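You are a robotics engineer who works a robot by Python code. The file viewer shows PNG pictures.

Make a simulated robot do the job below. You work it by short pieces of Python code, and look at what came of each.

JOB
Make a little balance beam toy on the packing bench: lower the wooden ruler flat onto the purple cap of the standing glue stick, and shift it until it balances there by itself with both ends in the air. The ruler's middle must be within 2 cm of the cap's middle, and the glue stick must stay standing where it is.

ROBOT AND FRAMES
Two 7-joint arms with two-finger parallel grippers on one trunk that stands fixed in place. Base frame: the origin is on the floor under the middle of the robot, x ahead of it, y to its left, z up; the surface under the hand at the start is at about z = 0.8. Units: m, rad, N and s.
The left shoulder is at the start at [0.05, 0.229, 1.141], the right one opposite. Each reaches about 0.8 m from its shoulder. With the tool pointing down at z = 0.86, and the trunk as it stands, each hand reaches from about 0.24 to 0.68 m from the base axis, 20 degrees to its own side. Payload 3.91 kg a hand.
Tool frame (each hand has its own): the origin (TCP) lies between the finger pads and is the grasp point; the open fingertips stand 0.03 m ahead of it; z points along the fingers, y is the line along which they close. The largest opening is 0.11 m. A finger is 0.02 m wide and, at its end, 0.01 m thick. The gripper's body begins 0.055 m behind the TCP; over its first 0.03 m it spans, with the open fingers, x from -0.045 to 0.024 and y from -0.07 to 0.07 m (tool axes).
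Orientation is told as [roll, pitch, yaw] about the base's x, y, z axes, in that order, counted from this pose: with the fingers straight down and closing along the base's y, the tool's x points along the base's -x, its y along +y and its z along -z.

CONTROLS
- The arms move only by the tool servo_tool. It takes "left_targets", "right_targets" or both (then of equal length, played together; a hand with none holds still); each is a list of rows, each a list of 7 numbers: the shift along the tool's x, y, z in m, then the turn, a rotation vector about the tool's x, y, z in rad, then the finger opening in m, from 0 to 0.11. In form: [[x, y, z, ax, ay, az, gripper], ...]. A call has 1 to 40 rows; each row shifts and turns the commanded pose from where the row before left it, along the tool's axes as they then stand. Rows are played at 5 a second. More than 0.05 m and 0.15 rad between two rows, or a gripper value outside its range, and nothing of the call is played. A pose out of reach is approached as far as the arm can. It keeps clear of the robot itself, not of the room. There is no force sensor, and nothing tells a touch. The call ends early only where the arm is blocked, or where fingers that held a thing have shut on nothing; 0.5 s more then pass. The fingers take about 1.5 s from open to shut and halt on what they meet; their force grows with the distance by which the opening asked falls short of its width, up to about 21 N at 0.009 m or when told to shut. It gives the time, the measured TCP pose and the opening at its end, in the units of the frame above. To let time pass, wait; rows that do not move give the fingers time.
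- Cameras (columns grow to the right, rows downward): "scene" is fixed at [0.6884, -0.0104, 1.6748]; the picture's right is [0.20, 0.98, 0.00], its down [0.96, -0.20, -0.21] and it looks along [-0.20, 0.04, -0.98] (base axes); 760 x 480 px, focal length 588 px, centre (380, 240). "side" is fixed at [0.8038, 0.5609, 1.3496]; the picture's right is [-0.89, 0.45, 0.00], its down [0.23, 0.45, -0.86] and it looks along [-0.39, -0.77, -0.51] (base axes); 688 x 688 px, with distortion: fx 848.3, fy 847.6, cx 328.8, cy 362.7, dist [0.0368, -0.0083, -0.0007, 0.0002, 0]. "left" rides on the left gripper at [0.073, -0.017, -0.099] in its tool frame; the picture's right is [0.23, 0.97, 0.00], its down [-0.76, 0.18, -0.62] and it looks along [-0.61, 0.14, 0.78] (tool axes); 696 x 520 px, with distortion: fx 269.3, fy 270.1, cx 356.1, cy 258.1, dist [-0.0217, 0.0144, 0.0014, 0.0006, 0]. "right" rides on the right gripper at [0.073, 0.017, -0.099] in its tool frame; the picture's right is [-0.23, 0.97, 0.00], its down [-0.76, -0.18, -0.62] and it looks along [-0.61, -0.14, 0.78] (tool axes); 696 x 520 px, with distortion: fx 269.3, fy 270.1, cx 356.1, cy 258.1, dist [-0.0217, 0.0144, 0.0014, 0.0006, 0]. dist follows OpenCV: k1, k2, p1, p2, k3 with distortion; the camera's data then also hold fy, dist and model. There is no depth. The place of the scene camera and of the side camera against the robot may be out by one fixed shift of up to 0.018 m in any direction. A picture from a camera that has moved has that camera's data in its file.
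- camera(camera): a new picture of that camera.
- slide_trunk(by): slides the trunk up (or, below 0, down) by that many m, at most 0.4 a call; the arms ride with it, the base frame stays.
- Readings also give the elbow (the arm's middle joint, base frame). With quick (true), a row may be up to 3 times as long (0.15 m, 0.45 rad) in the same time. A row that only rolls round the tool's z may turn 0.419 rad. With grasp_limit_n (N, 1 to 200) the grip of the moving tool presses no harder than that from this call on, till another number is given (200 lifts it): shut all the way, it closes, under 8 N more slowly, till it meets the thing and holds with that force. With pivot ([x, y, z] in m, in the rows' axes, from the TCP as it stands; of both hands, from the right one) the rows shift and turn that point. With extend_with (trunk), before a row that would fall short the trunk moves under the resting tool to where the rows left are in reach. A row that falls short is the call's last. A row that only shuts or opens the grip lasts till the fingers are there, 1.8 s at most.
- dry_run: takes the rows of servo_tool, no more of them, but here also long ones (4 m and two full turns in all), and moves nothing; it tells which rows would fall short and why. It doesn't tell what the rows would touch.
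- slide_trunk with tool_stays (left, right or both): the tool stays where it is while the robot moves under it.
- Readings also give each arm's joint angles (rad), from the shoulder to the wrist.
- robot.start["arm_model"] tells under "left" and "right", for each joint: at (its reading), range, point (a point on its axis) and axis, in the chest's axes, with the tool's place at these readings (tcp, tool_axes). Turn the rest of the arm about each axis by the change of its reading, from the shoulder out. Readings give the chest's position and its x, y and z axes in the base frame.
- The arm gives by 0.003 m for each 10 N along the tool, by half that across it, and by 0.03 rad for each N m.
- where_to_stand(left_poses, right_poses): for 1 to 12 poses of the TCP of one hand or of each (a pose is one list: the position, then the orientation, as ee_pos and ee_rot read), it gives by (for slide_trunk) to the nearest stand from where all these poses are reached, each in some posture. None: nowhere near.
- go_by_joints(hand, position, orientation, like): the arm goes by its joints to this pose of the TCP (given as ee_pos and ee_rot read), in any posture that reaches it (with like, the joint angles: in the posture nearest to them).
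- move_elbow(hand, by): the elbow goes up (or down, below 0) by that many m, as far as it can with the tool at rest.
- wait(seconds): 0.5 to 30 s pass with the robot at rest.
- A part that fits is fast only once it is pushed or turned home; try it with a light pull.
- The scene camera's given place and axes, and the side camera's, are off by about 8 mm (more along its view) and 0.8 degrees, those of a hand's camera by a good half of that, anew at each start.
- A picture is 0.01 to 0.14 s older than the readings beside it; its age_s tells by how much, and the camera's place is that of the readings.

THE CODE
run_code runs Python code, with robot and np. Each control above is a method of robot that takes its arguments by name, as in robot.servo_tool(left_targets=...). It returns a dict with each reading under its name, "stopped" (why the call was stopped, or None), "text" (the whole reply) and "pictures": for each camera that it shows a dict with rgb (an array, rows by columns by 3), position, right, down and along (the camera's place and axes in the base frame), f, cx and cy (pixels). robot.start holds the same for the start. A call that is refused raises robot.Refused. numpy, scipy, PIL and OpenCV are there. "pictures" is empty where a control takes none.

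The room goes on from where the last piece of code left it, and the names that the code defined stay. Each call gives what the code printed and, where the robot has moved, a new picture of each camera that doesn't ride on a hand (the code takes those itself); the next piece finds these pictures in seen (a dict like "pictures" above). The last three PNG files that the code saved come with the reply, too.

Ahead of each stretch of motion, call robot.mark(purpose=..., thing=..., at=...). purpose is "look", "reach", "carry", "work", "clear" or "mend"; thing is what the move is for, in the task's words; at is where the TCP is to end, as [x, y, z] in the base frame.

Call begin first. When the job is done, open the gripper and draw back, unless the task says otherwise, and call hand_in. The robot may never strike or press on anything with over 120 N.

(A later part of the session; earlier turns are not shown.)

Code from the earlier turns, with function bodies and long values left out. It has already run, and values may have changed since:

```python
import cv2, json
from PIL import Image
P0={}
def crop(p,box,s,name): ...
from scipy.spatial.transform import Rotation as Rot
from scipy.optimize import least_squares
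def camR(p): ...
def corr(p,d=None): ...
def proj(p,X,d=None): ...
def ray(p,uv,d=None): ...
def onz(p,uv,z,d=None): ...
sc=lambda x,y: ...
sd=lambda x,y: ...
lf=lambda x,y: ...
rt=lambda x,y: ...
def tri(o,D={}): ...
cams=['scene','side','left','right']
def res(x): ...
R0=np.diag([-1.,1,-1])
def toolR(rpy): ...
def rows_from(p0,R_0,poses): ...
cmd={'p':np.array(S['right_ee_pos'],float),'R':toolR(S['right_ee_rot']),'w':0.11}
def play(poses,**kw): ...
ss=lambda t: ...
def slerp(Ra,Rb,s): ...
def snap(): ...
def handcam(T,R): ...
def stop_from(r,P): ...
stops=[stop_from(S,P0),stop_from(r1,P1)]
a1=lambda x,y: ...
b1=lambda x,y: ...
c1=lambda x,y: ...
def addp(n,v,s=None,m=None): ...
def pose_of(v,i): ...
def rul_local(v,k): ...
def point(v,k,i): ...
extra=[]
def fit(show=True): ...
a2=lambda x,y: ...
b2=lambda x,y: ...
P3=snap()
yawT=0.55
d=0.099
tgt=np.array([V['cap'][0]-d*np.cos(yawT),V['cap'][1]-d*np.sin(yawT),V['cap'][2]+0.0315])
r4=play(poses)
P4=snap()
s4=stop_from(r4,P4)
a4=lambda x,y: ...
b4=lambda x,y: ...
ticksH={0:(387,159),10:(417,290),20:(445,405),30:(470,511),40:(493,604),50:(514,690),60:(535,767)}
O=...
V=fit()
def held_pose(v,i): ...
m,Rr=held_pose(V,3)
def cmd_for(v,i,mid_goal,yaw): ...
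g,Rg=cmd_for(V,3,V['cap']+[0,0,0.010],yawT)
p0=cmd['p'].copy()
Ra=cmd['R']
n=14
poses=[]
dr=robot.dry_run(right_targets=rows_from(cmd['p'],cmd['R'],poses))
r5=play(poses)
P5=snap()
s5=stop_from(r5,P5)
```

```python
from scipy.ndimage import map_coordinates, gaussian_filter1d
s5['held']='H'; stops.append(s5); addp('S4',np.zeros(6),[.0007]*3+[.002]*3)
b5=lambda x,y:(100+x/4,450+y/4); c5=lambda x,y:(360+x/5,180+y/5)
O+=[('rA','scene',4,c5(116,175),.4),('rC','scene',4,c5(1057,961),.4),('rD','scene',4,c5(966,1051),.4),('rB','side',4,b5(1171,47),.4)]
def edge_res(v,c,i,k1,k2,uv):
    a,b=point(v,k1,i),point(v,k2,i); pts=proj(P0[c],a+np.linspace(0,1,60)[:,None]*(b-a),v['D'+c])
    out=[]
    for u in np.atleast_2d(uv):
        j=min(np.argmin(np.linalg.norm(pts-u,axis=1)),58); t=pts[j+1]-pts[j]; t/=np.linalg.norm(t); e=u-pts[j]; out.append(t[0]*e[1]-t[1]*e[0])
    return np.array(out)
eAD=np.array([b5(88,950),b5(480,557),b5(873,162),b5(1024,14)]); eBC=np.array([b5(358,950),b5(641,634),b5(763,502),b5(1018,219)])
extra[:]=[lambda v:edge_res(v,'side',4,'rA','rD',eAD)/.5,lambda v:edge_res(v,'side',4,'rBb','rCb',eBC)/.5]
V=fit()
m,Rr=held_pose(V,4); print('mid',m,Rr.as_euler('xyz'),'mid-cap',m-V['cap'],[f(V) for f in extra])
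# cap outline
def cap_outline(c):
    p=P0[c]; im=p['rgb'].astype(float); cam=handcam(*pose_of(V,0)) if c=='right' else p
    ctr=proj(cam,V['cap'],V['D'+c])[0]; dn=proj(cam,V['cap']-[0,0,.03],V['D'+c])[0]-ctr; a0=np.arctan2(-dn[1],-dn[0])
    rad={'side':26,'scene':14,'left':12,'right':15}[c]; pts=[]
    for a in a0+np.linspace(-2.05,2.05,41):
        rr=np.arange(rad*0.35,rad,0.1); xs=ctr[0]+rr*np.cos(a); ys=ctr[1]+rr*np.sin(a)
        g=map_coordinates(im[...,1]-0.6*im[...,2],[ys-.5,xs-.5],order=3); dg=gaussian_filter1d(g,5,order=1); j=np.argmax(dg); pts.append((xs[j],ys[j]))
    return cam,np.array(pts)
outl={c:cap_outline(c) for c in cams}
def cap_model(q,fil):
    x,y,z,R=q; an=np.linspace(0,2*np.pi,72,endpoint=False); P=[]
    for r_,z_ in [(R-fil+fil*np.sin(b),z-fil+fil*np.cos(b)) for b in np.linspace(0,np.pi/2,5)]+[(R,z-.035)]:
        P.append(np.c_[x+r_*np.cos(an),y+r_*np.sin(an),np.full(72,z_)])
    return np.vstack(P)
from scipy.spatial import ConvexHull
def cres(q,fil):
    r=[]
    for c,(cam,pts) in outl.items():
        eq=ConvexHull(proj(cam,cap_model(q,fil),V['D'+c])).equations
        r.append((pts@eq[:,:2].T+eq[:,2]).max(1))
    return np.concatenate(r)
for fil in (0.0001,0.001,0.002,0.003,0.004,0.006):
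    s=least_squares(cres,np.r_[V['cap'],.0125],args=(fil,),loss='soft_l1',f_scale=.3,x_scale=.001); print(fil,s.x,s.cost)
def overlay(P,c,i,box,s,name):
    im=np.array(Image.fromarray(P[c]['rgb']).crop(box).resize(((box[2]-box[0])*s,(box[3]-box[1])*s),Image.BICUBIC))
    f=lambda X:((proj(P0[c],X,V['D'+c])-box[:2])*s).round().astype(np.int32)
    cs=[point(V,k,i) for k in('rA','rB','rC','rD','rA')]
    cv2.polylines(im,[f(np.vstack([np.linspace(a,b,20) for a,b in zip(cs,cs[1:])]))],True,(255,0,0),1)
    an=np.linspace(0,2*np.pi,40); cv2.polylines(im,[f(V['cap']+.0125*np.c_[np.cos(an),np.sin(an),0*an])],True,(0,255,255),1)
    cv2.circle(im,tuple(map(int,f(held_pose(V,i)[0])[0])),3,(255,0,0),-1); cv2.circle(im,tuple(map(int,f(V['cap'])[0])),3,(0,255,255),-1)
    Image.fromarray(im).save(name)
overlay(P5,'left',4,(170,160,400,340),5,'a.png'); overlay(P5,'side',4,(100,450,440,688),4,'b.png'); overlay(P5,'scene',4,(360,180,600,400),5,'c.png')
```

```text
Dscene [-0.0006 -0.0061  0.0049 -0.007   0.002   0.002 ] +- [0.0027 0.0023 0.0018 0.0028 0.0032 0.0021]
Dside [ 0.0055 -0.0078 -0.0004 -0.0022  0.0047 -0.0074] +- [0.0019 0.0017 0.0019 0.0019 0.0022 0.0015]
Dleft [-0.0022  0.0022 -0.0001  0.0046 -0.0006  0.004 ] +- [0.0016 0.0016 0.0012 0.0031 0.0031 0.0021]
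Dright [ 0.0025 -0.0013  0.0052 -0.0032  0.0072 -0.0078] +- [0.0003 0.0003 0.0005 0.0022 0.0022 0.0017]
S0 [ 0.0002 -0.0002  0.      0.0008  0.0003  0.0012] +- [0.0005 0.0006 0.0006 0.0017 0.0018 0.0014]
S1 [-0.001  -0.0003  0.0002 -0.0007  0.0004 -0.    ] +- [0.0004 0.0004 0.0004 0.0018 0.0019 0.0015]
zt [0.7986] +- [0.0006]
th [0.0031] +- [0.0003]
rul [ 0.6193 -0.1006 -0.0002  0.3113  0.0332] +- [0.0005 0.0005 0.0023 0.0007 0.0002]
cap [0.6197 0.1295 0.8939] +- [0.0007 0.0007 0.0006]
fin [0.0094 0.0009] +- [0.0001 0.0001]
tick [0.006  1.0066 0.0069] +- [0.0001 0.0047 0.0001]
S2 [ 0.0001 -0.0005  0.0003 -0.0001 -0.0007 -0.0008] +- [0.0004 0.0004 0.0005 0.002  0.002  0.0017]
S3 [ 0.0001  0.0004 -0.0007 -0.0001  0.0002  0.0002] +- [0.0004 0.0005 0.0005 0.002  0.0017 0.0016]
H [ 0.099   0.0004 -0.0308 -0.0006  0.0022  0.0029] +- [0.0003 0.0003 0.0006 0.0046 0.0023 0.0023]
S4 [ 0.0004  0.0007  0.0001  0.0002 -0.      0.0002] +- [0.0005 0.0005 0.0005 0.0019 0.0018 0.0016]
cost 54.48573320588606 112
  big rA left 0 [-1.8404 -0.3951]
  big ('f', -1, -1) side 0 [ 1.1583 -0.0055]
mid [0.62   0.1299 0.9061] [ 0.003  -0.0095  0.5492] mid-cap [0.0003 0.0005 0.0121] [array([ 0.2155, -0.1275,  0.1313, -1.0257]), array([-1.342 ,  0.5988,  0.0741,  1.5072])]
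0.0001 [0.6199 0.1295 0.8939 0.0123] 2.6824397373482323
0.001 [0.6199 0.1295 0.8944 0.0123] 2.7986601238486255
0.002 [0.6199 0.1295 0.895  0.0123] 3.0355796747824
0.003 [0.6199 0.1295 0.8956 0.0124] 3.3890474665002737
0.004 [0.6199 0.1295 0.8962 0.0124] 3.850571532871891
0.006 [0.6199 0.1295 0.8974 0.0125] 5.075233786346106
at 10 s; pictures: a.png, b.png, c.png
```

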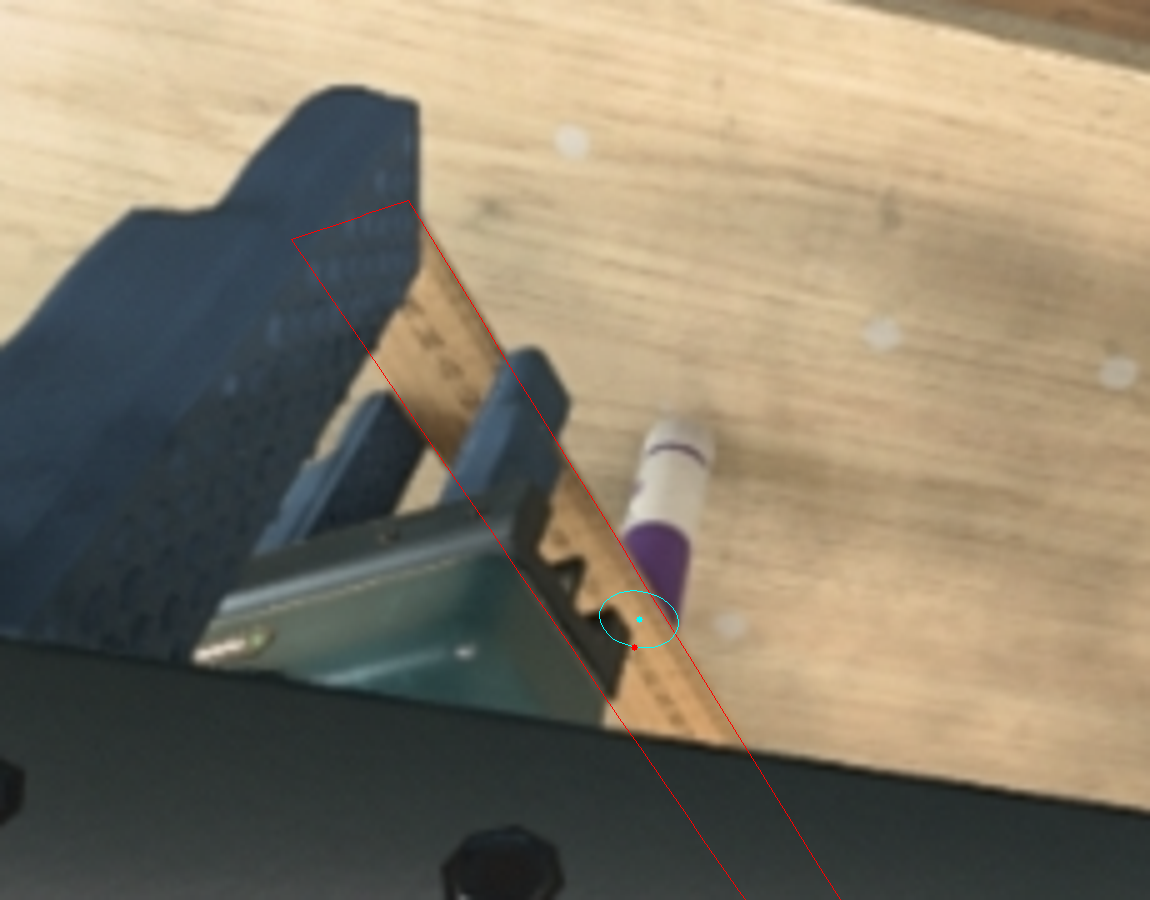

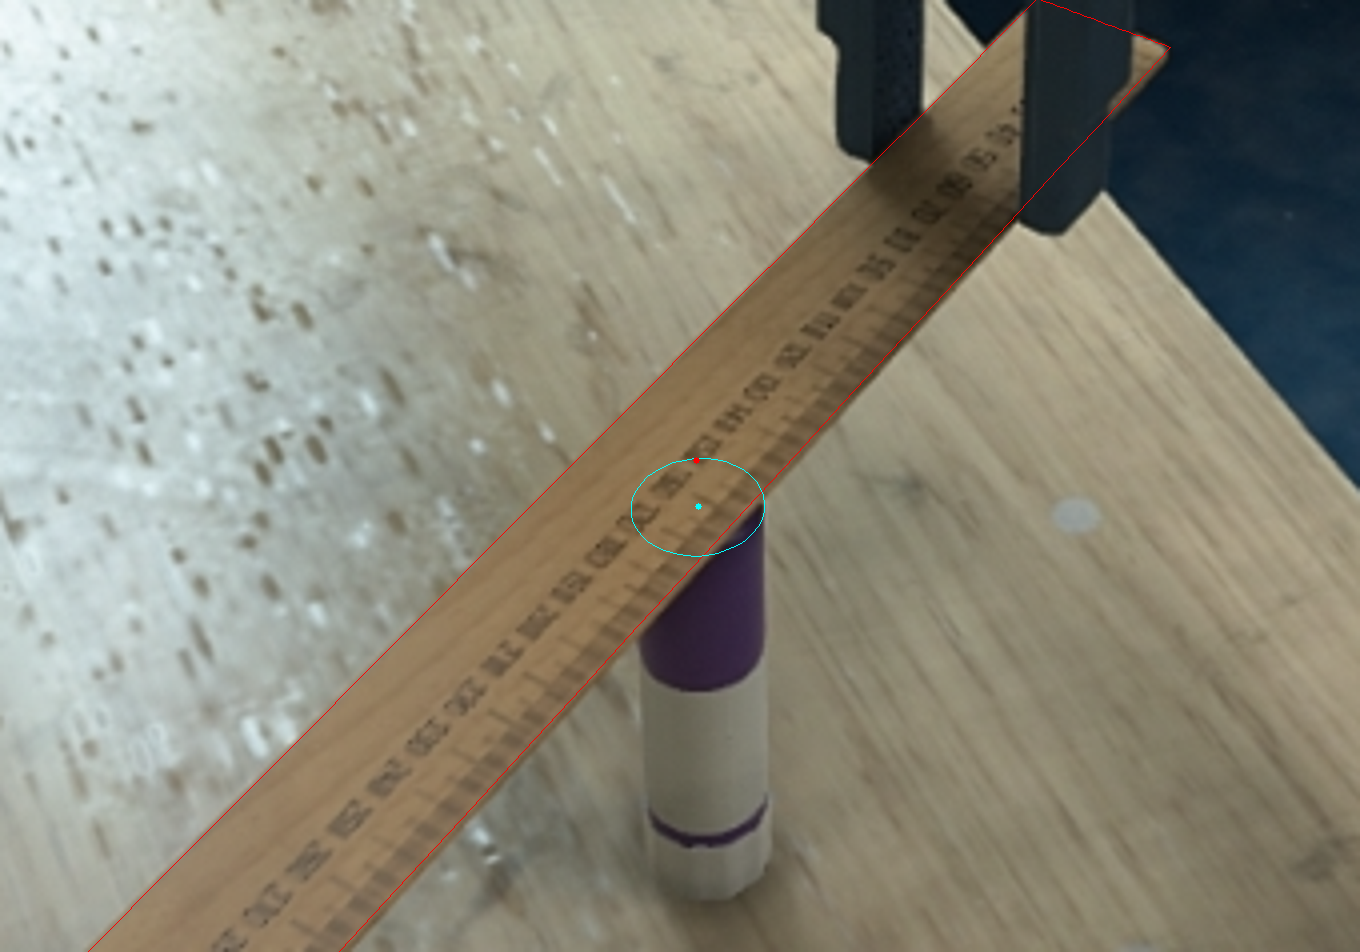

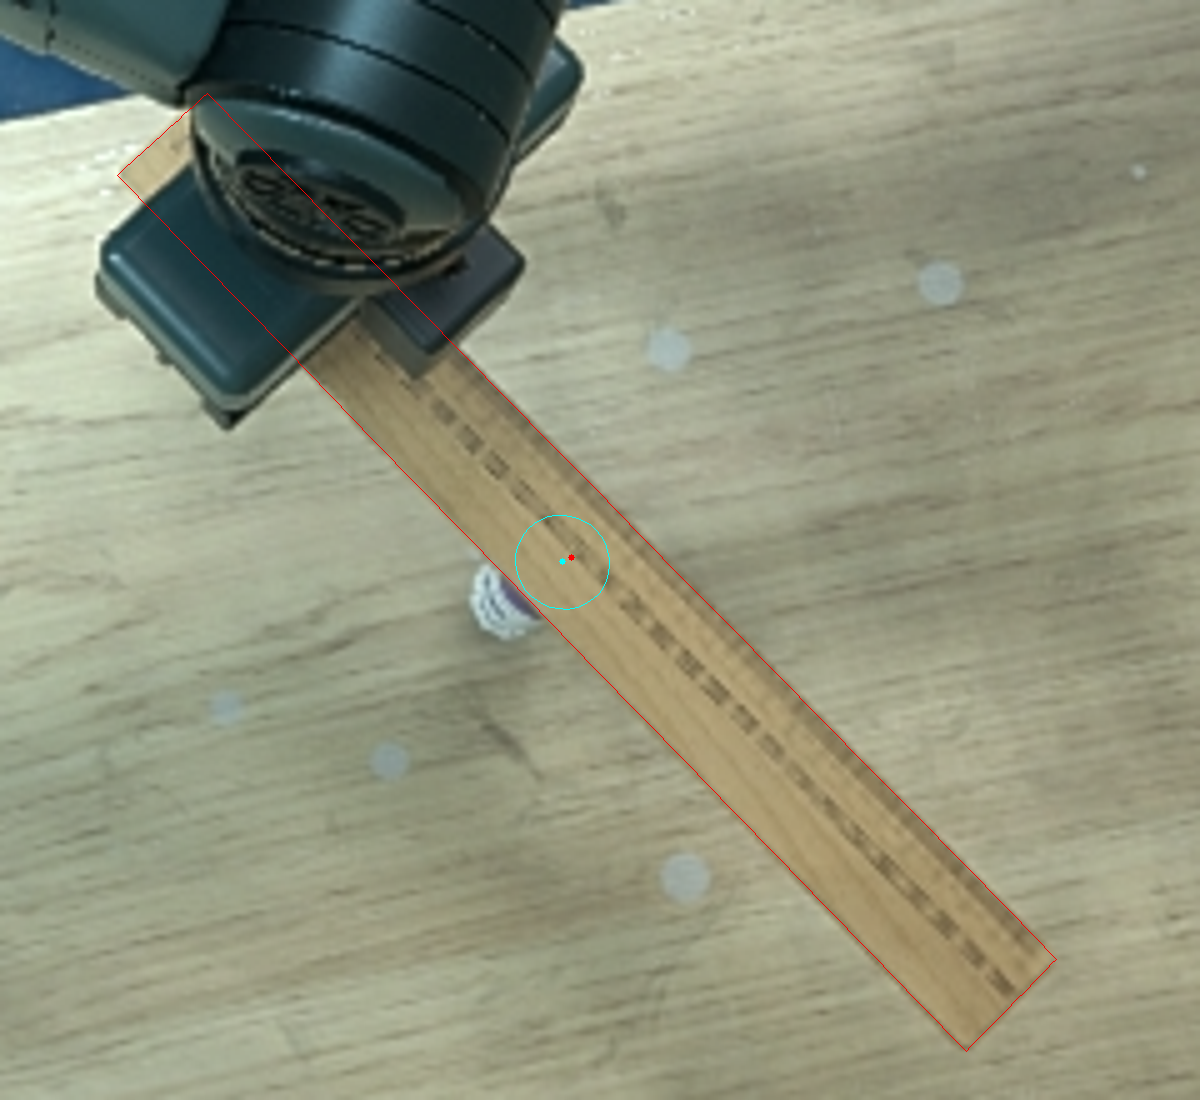

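```python
capC=np.array([0.6199,0.1295,0.8950])
m,Rr=held_pose(V,4); T,R=pose_of(V,4)
dR=Rot.from_euler('xyz',[0.001,-0.004,Rr.as_euler('xyz')[2]]).as_matrix()@Rr.as_matrix().T
Tn=capC+dR@(T-m); p0=cmd['p'].copy(); Ra=cmd['R']; g=p0+Tn-T; Rg=dR@Ra; print(Tn-T)
robot.mark(purpose='carry',thing='wooden ruler',at=[float(a) for a in Tn.round(3)])
r6=play([(p0+(g-p0)*np.array([s2,s2,s]),slerp(Ra,Rg,s2),0.018) for s,s2 in [(.2,.35),(.45,.7),(.67,1),(.83,1),(.93,1),(1,1)]])
P6=snap(); s6=stop_from(r6,P6)
crop(P6['right'],(260,80,440,330),5,'a.png')
crop(P6['side'],(100,450,440,688),4,'b.png')
crop(P6['scene'],(360,180,600,400),5,'c.png')
```

```text
[-0.     -0.0003 -0.0105]
t: 11.0
left_ee_pos: [0.3788, 0.1721, 1.1072]
left_ee_rot: [0.0, 0.0, -0.002]
left_width: 0.1099
left_joint angles: [2.224, 0.791, -1.824, 1.976, 2.07, -1.604, 1.136]
left_elbow: [0.2376, 0.4367, 1.2747]
right_ee_pos: [0.5362, 0.0778, 0.9271]
right_ee_rot: [-0.004, -0.008, 0.545]
right_width: 0.0331
right_joint angles: [1.571, -0.159, -1.676, 0.827, -1.506, 1.487, -2.704]
right_elbow: [0.3499, -0.1598, 1.1394]
right joints allow a turn about the tool's z of: [5.76, -0.175]
trunk travel left (down, up): [-0.361, 0.142]
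chest position: [-0.0001, 0.0016, 1.1406]
chest axes: [[1.0, 0.0, 0.0001], [0.0, 1.0, 0.0], [-0.0001, 0.0, 1.0]]
from camera [0.5364 0.0784 0.9257] [-0.0021 -0.0092  0.5472] reading [0.5362, 0.0778, 0.9271] [-0.004, -0.008, 0.545]
at 11 s; pictures: scene, side, a.png, b.png, c.png
```

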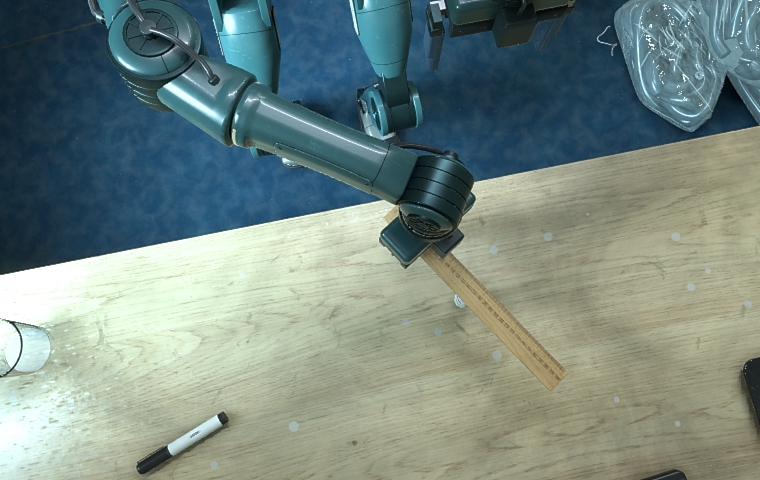

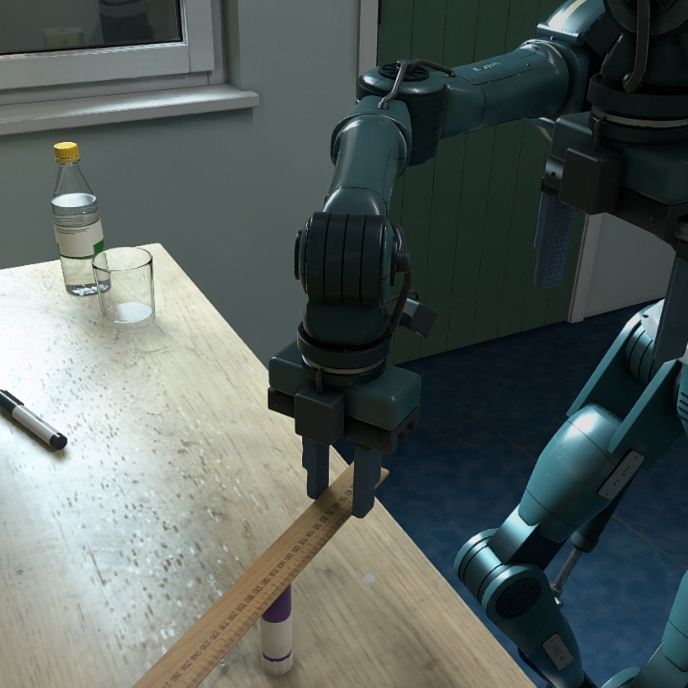

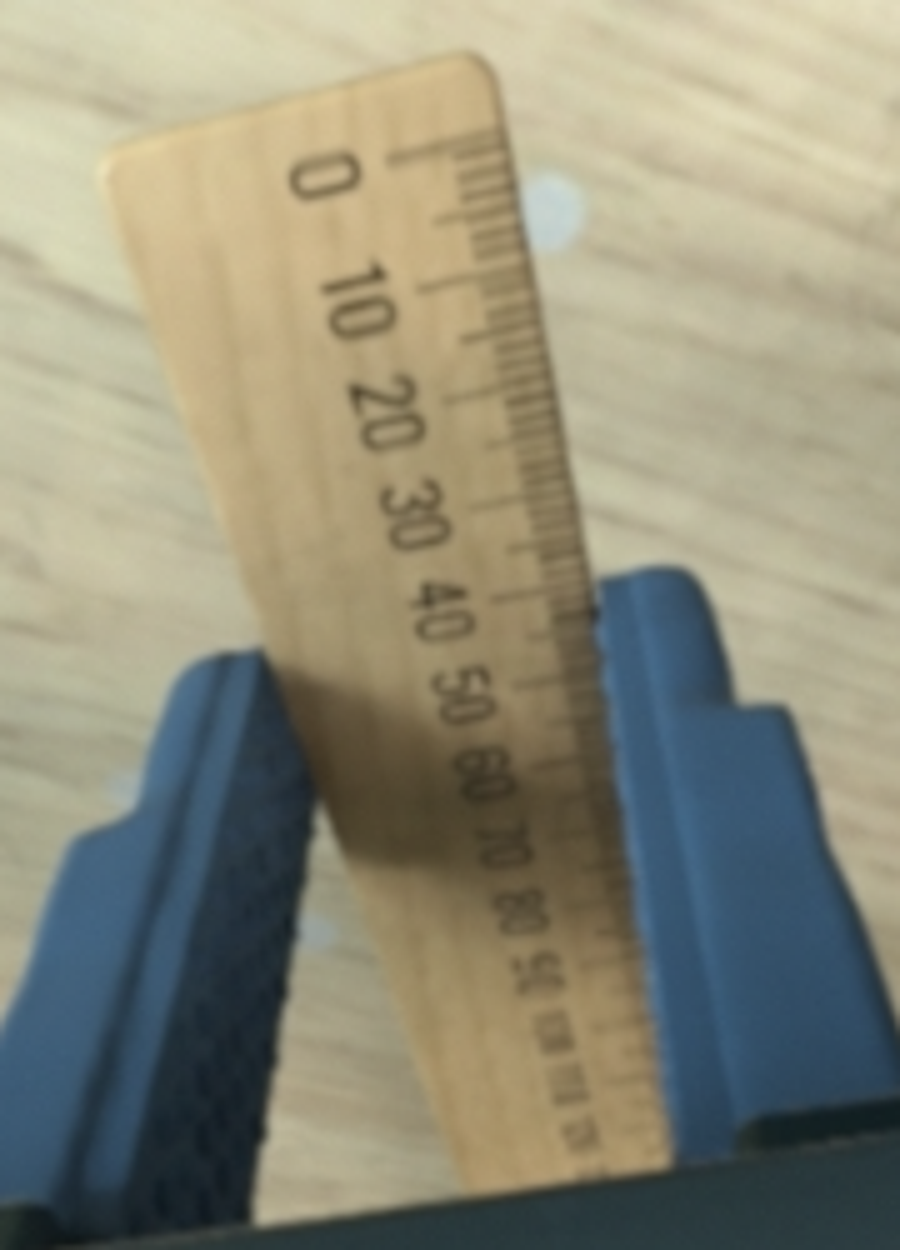

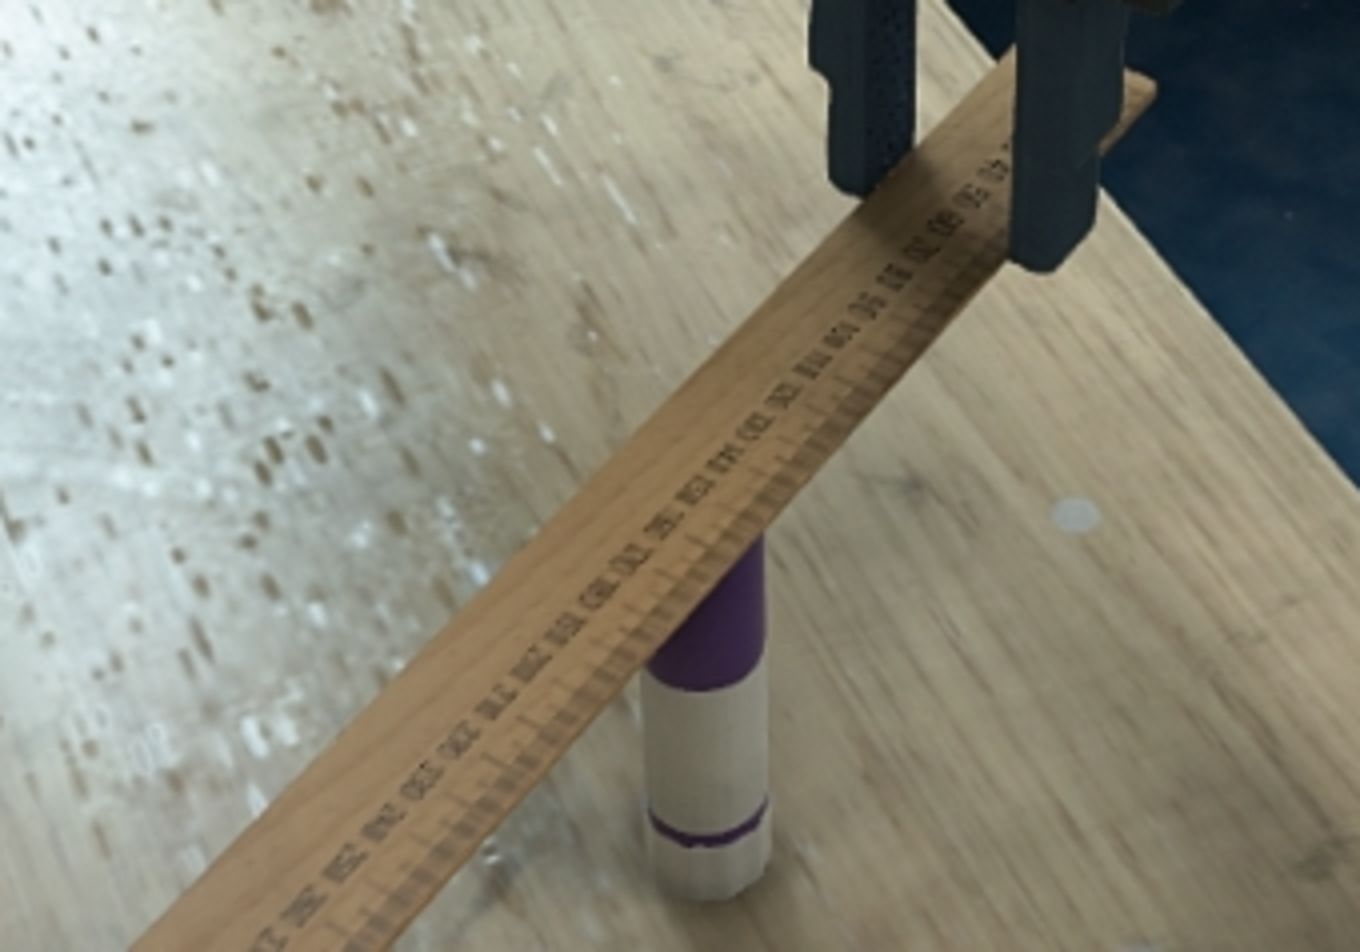

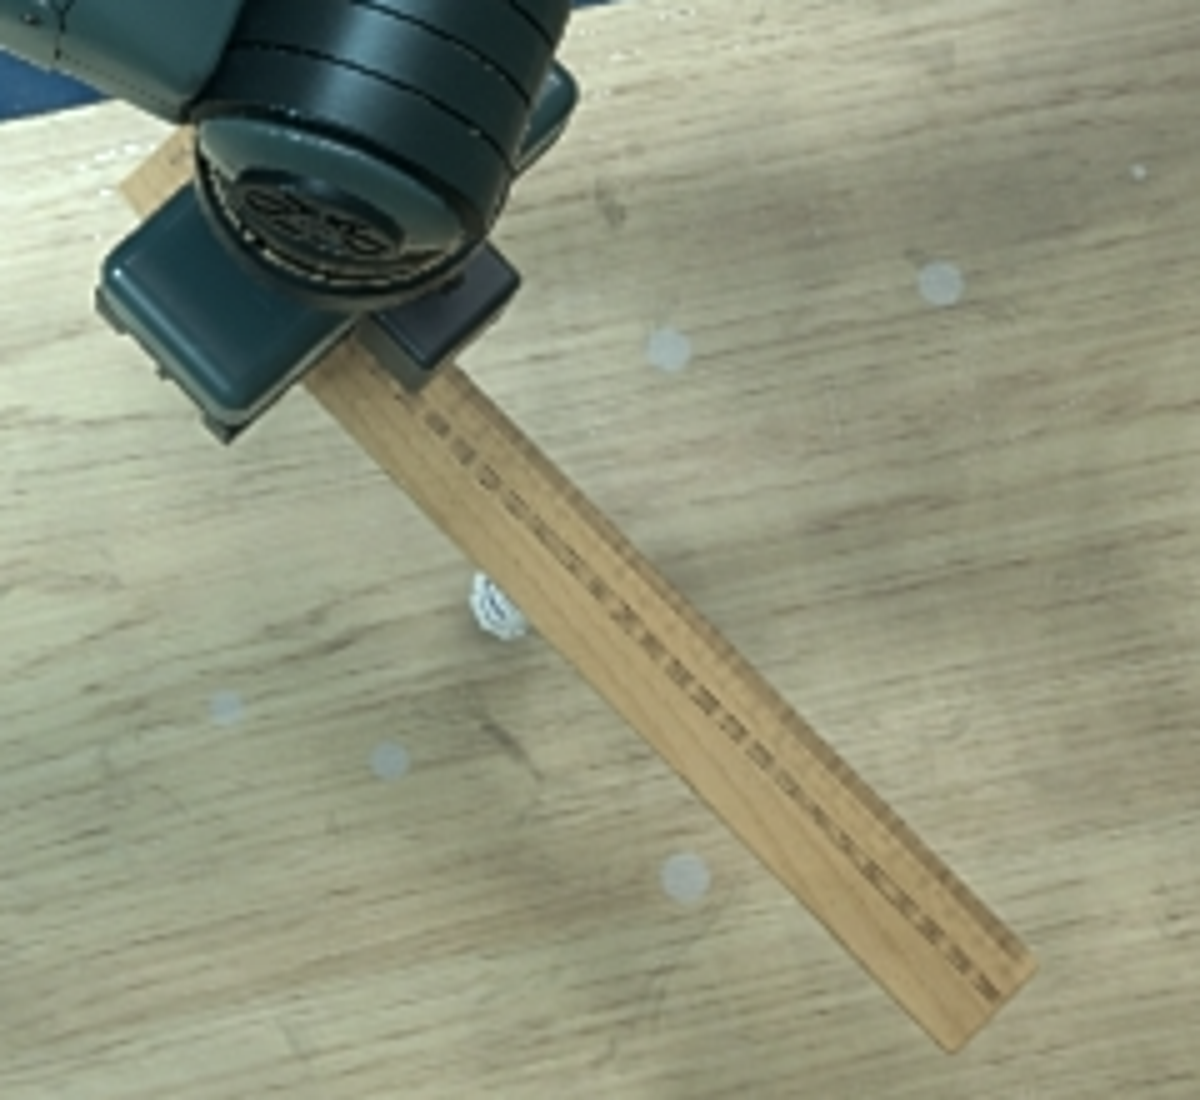

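```python
s6['held']='H'; stops.append(s6); addp('S5',np.zeros(6),[.0007]*3+[.002]*3)
O+=[('rA','scene',5,c5(115,187),.4),('rC','scene',5,c5(1040,965),.4),('rD','scene',5,c5(951,1055),.4),('rB','side',5,b5(1159,82),.4)]
eAD6=np.array([b5(130,950),b5(500,575),b5(862,200),b5(1015,46)]); eBC6=np.array([b5(392,950),b5(647,660),b5(764,532),b5(1008,258)])
extra+=[lambda v:edge_res(v,'side',5,'rA','rD',eAD6)/.5,lambda v:edge_res(v,'side',5,'rBb','rCb',eBC6)/.5]
V=fit(False)
for i in (4,5):
    m,Rr=held_pose(V,i); print('mid',m,Rr.as_euler('xyz'),'mid-cap',m-V['cap'])
def shift(Pa,Pb,c,box):
    f=lambda P:cv2.cvtColor(P[c]['rgb'],cv2.COLOR_RGB2GRAY).astype(np.float32)
    a=f(Pa)[box[1]:box[3],box[0]:box[2]]; W=np.array([[1,0,box[0]],[0,1,box[1]]],np.float32)
    cc,W=cv2.findTransformECC(a,f(Pb),W,cv2.MOTION_TRANSLATION,(3,200,1e-7),None,1); return (W[:,2]-box[:2]).round(3)
for a,b,n in [(P3,P4,'grip->lift'),(P4,P5,'lift->hover'),(P5,P6,'hover->low')]:
    print(n,shift(a,b,'right',(312,104,356,170)),shift(a,b,'right',(355,255,384,312)))
print('stick',shift(P0,P6,'side',(258,645,296,672)),shift(P5,P6,'side',(258,645,296,672)))
```

```text
cost 58.475545216690065 116
  big rA left 0 [-1.8199 -0.3858]
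  big ('f', -1, -1) side 0 [1.1477 0.0175]
mid [0.6199 0.1302 0.9062] [ 0.0027 -0.0092  0.5495] mid-cap [0.0003 0.0005 0.0122]
mid [0.6213 0.1293 0.896 ] [-0.0041 -0.0047  0.5497] mid-cap [ 0.0017 -0.0004  0.002 ]
grip->lift [0.014 0.02 ] [-0.017  0.013]
Traceback (most recent call last):
  File "code18", line 14, in <module>
    print(n,shift(a,b,'right',(312,104,356,170)),shift(a,b,'right',(355,255,384,312)))
                                                 ~~~~~^^^^^^^^^^^^^^^^^^^^^^^^^^^^^^^
  File "code18", line 12, in shift
    cc,W=cv2.findTransformECC(a,f(Pb),W,cv2.MOTION_TRANSLATION,(3,200,1e-7),None,1); return (W[:,2]-box[:2]).round(3)
         ~~~~~~~~~~~~~~~~~~~~^^^^^^^^^^^^^^^^^^^^^^^^^^^^^^^^^^^^^^^^^^^^^^^^^^^^^^
cv2.error: OpenCV(4.12.0) /io/opencv/modules/video/src/ecc.cpp:589: error: (-7:Iterations do not converge) The algorithm stopped before its convergence. The correlation is going to be minimized. Images may be uncorrelated or non-overlapped in function 'findTransformECC'
at 11 s; pictures: none, as the robot has not moved
```

```python
from scipy.ndimage import gaussian_filter
def shift(Pa,Pb,c,box,x0=(0,0)):
    def f(P):
        g=np.log(cv2.cvtColor(P[c]['rgb'],cv2.COLOR_RGB2GRAY).astype(float)+10); return gaussian_filter(g,.8)-gaussian_filter(g,3)
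    A,B=f(Pa),f(Pb); yy,xx=np.mgrid[box[1]:box[3],box[0]:box[2]]; a=A[yy,xx].ravel()
    s=least_squares(lambda q:q[2]*map_coordinates(B,[yy.ravel()+q[1],xx.ravel()+q[0]],order=3)-a,[x0[0]+.01,x0[1]+.01,1])
    return s.x[:2].round(3)
for a,b,n in [(P3,P4,'grip->lift'),(P4,P5,'lift->hover'),(P5,P6,'hover->low')]:
    print(n,shift(a,b,'right',(312,104,356,170)),shift(a,b,'right',(360,265,382,308)))
print('stick',shift(P0,P6,'side',(262,648,292,668)),shift(P5,P6,'side',(262,648,292,668)))
```

```text
grip->lift [0.023 0.009] [-0.019  0.009]
lift->hover [-0.002  0.016] [-0.019 -0.011]
hover->low [ 0.027 -0.02 ] [-0.004  0.055]
stick [ 0.104 -0.01 ] [-0.013 -0.009]
at 11 s; pictures: none, as the robot has not moved
```

```python
p0=cmd['p'].copy(); Ra=cmd['R']
robot.mark(purpose='carry',thing='wooden ruler',at=[0.535,0.078,0.925])
r7=play([(p0+[-0.0011,0.0002,-0.0005],Ra,0.018),(p0+[-0.0011,0.0002,-0.0012],Ra,0.018),(p0+[-0.0011,0.0002,-0.0018],Ra,0.018)])
P7=snap(); s7=stop_from(r7,P7)
def cmp(a,b):
    print('in hand',shift(a,b,'right',(312,104,356,170)),shift(a,b,'right',(360,265,382,308)))
    print('bench in hand cam',shift(a,b,'right',(430,80,520,200)),shift(a,b,'right',(180,100,260,200)))
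    print('stick',shift(a,b,'side',(262,648,292,668)))
    print('side: gripper',shift(a,b,'side',(295,380,400,440)),'ruler near',shift(a,b,'side',(315,510,335,530)),'mid',shift(a,b,'side',(264,564,284,584)),'far',shift(a,b,'side',(170,660,195,680)))
    print('scene: far end',shift(a,b,'scene',(540,362,572,394)),'gripper',shift(a,b,'scene',(385,235,420,258)))
cmp(P6,P7)
crop(P7['right'],(260,80,440,330),5,'a.png')
crop(P7['side'],(100,450,440,688),4,'b.png')
crop(P7['scene'],(360,180,600,400),5,'c.png')
```

```text
t: 11.8
left_ee_pos: [0.3787, 0.1721, 1.1072]
left_ee_rot: [0.0, 0.0, -0.002]
left_width: 0.1099
left_joint angles: [2.224, 0.791, -1.824, 1.976, 2.07, -1.604, 1.136]
left_elbow: [0.2376, 0.4367, 1.2747]
right_ee_pos: [0.5362, 0.0762, 0.9249]
right_ee_rot: [-0.002, -0.006, 0.546]
right_width: 0.0331
right_joint angles: [1.567, -0.157, -1.677, 0.831, -1.506, 1.487, -2.702]
right_elbow: [0.3535, -0.1619, 1.1382]
right joints allow a turn about the tool's z of: [5.76, -0.175]
trunk travel left (down, up): [-0.361, 0.142]
chest position: [-0.0002, 0.0016, 1.1406]
chest axes: [[1.0, 0.0, 0.0003], [0.0, 1.0, 0.0], [-0.0003, 0.0, 1.0]]
from camera [0.5352 0.0766 0.9239] [-0.0024 -0.0072  0.548 ] reading [0.5362, 0.0762, 0.9249] [-0.002, -0.006, 0.546]
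in hand [ 0.151 -0.448] [0.005 0.869]
bench in hand cam [0.175 1.653] [-0.527  1.777]
stick [ 0.221 -0.311]
side: gripper [0.726 1.164] ruler near [0.751 0.373] mid [ 0.778 -0.817] far [ 0.694 -2.688]
scene: far end [ 0.031 -0.377] gripper [-0.59  -0.432]
at 12 s; pictures: scene, side, a.png, b.png, c.png
```

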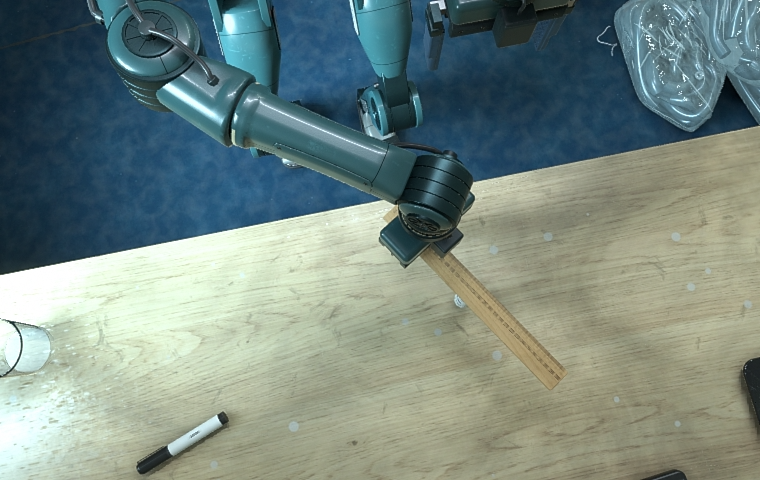

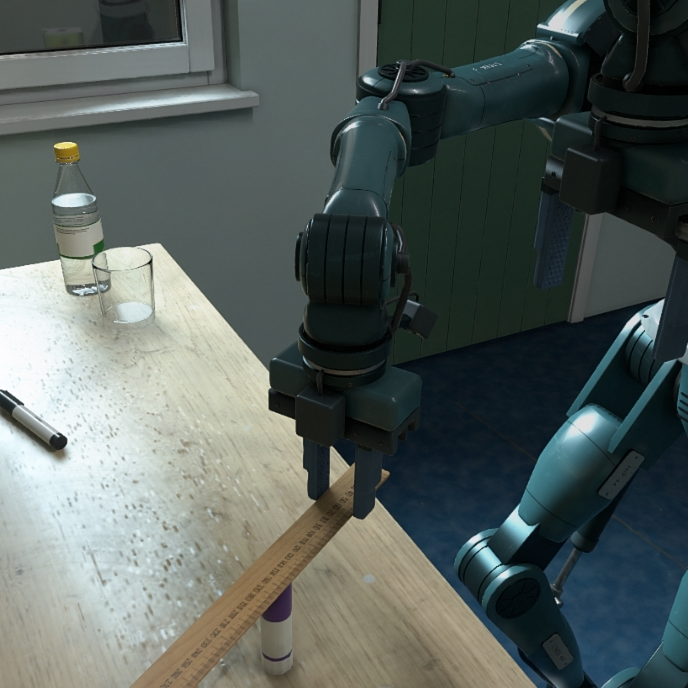

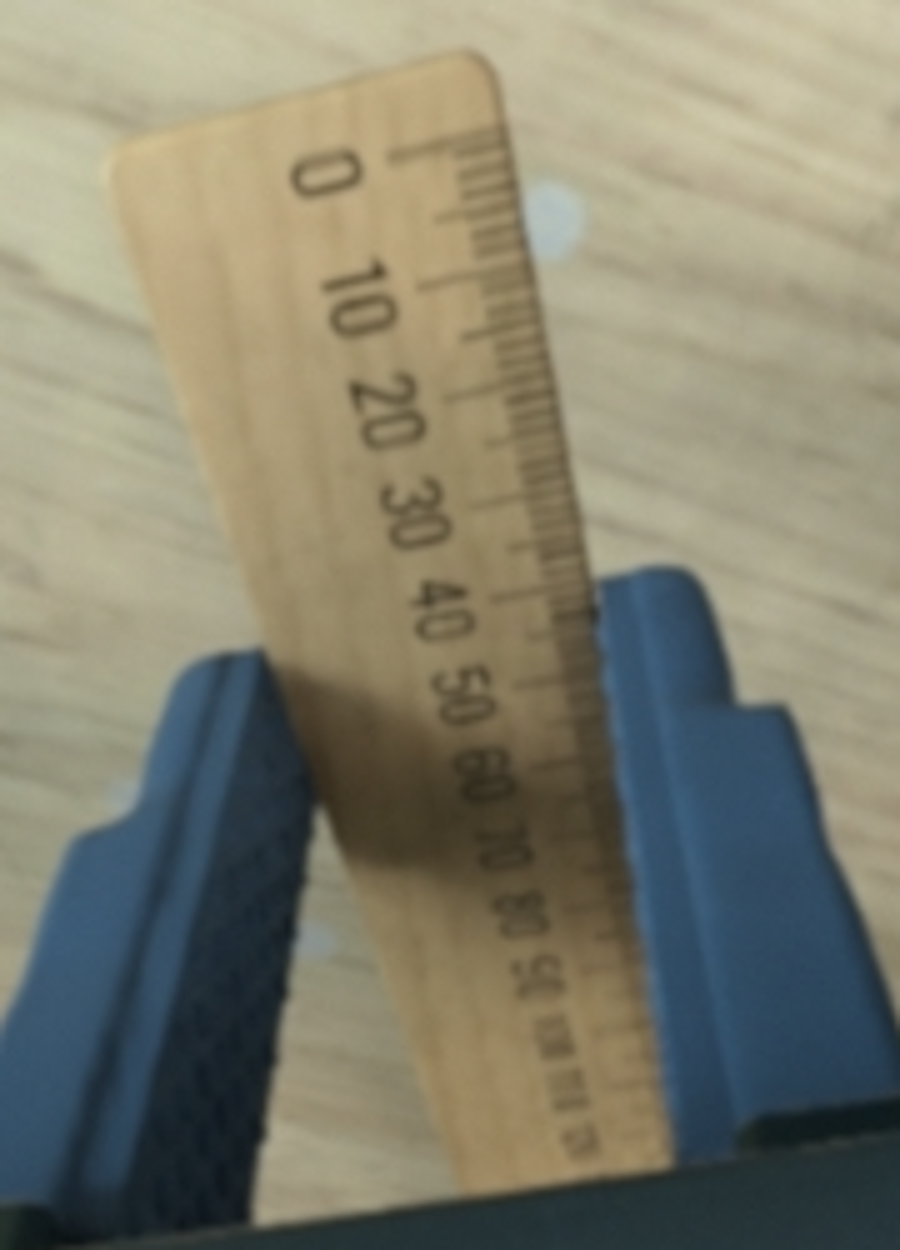

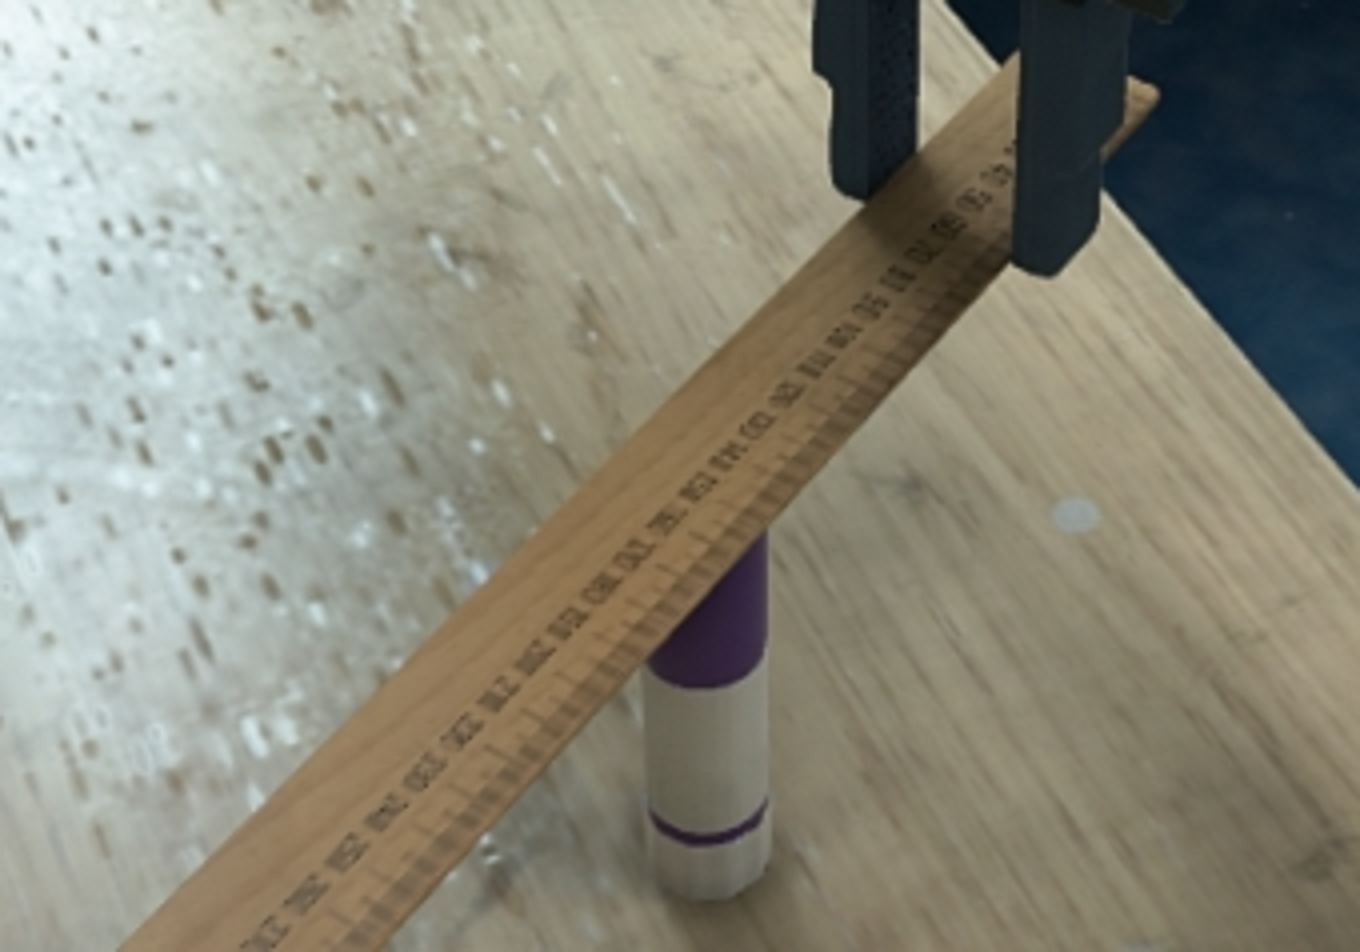

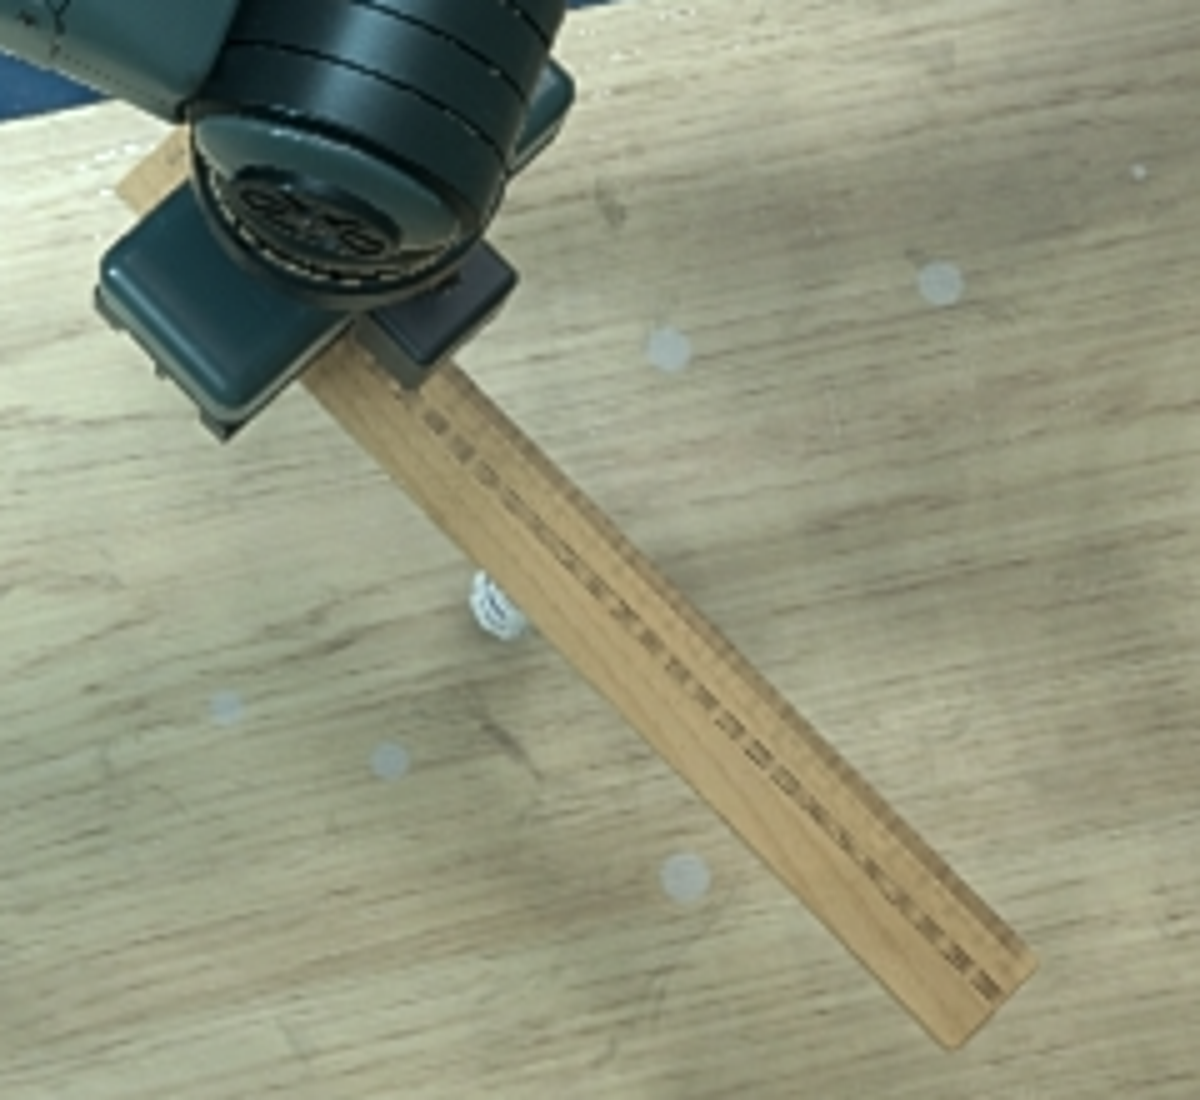

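```python
robot.mark(purpose='clear',thing='wooden ruler',at=[0.535,0.077,0.925])
r8=play([(cmd['p'],cmd['R'],w) for w in (0.028,0.032,0.036,0.042,0.052)])
P8=snap()
crop(P8['right'],(260,80,440,330),5,'a.png')
crop(P8['side'],(100,450,440,688),4,'b.png')
crop(P8['scene'],(360,180,600,400),5,'c.png')
cmp(P6,P8)
```

```text
t: 13.4
left_ee_pos: [0.3789, 0.1721, 1.1072]
left_ee_rot: [0.0, 0.0, -0.002]
left_width: 0.1099
left_joint angles: [2.224, 0.791, -1.822, 1.976, 2.07, -1.604, 1.136]
left_elbow: [0.2376, 0.4367, 1.2747]
right_ee_pos: [0.5357, 0.0769, 0.9238]
right_ee_rot: [0.002, -0.003, 0.545]
right_width: 0.0515
right_joint angles: [1.564, -0.155, -1.677, 0.834, -1.504, 1.485, -2.702]
right_elbow: [0.3516, -0.1625, 1.1389]
right joints allow a turn about the tool's z of: [5.76, -0.175]
trunk travel left (down, up): [-0.361, 0.142]
chest position: [-0.0, 0.0016, 1.1406]
chest axes: [[1.0, 0.0, 0.0], [0.0, 1.0, 0.0], [0.0, 0.0, 1.0]]
in hand [-3.149 -0.22 ] [1.985 0.244]
bench in hand cam [-0.299  3.741] [3.269 1.411]
stick [ 0.001 -0.006]
side: gripper [0.977 2.673] ruler near [0.03  0.988] mid [-0.159 -0.25 ] far [-0.623 -2.328]
scene: far end [-1.171  0.252] gripper [-0.899 -0.423]
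at 14 s; pictures: scene, side, a.png, b.png, c.png
```

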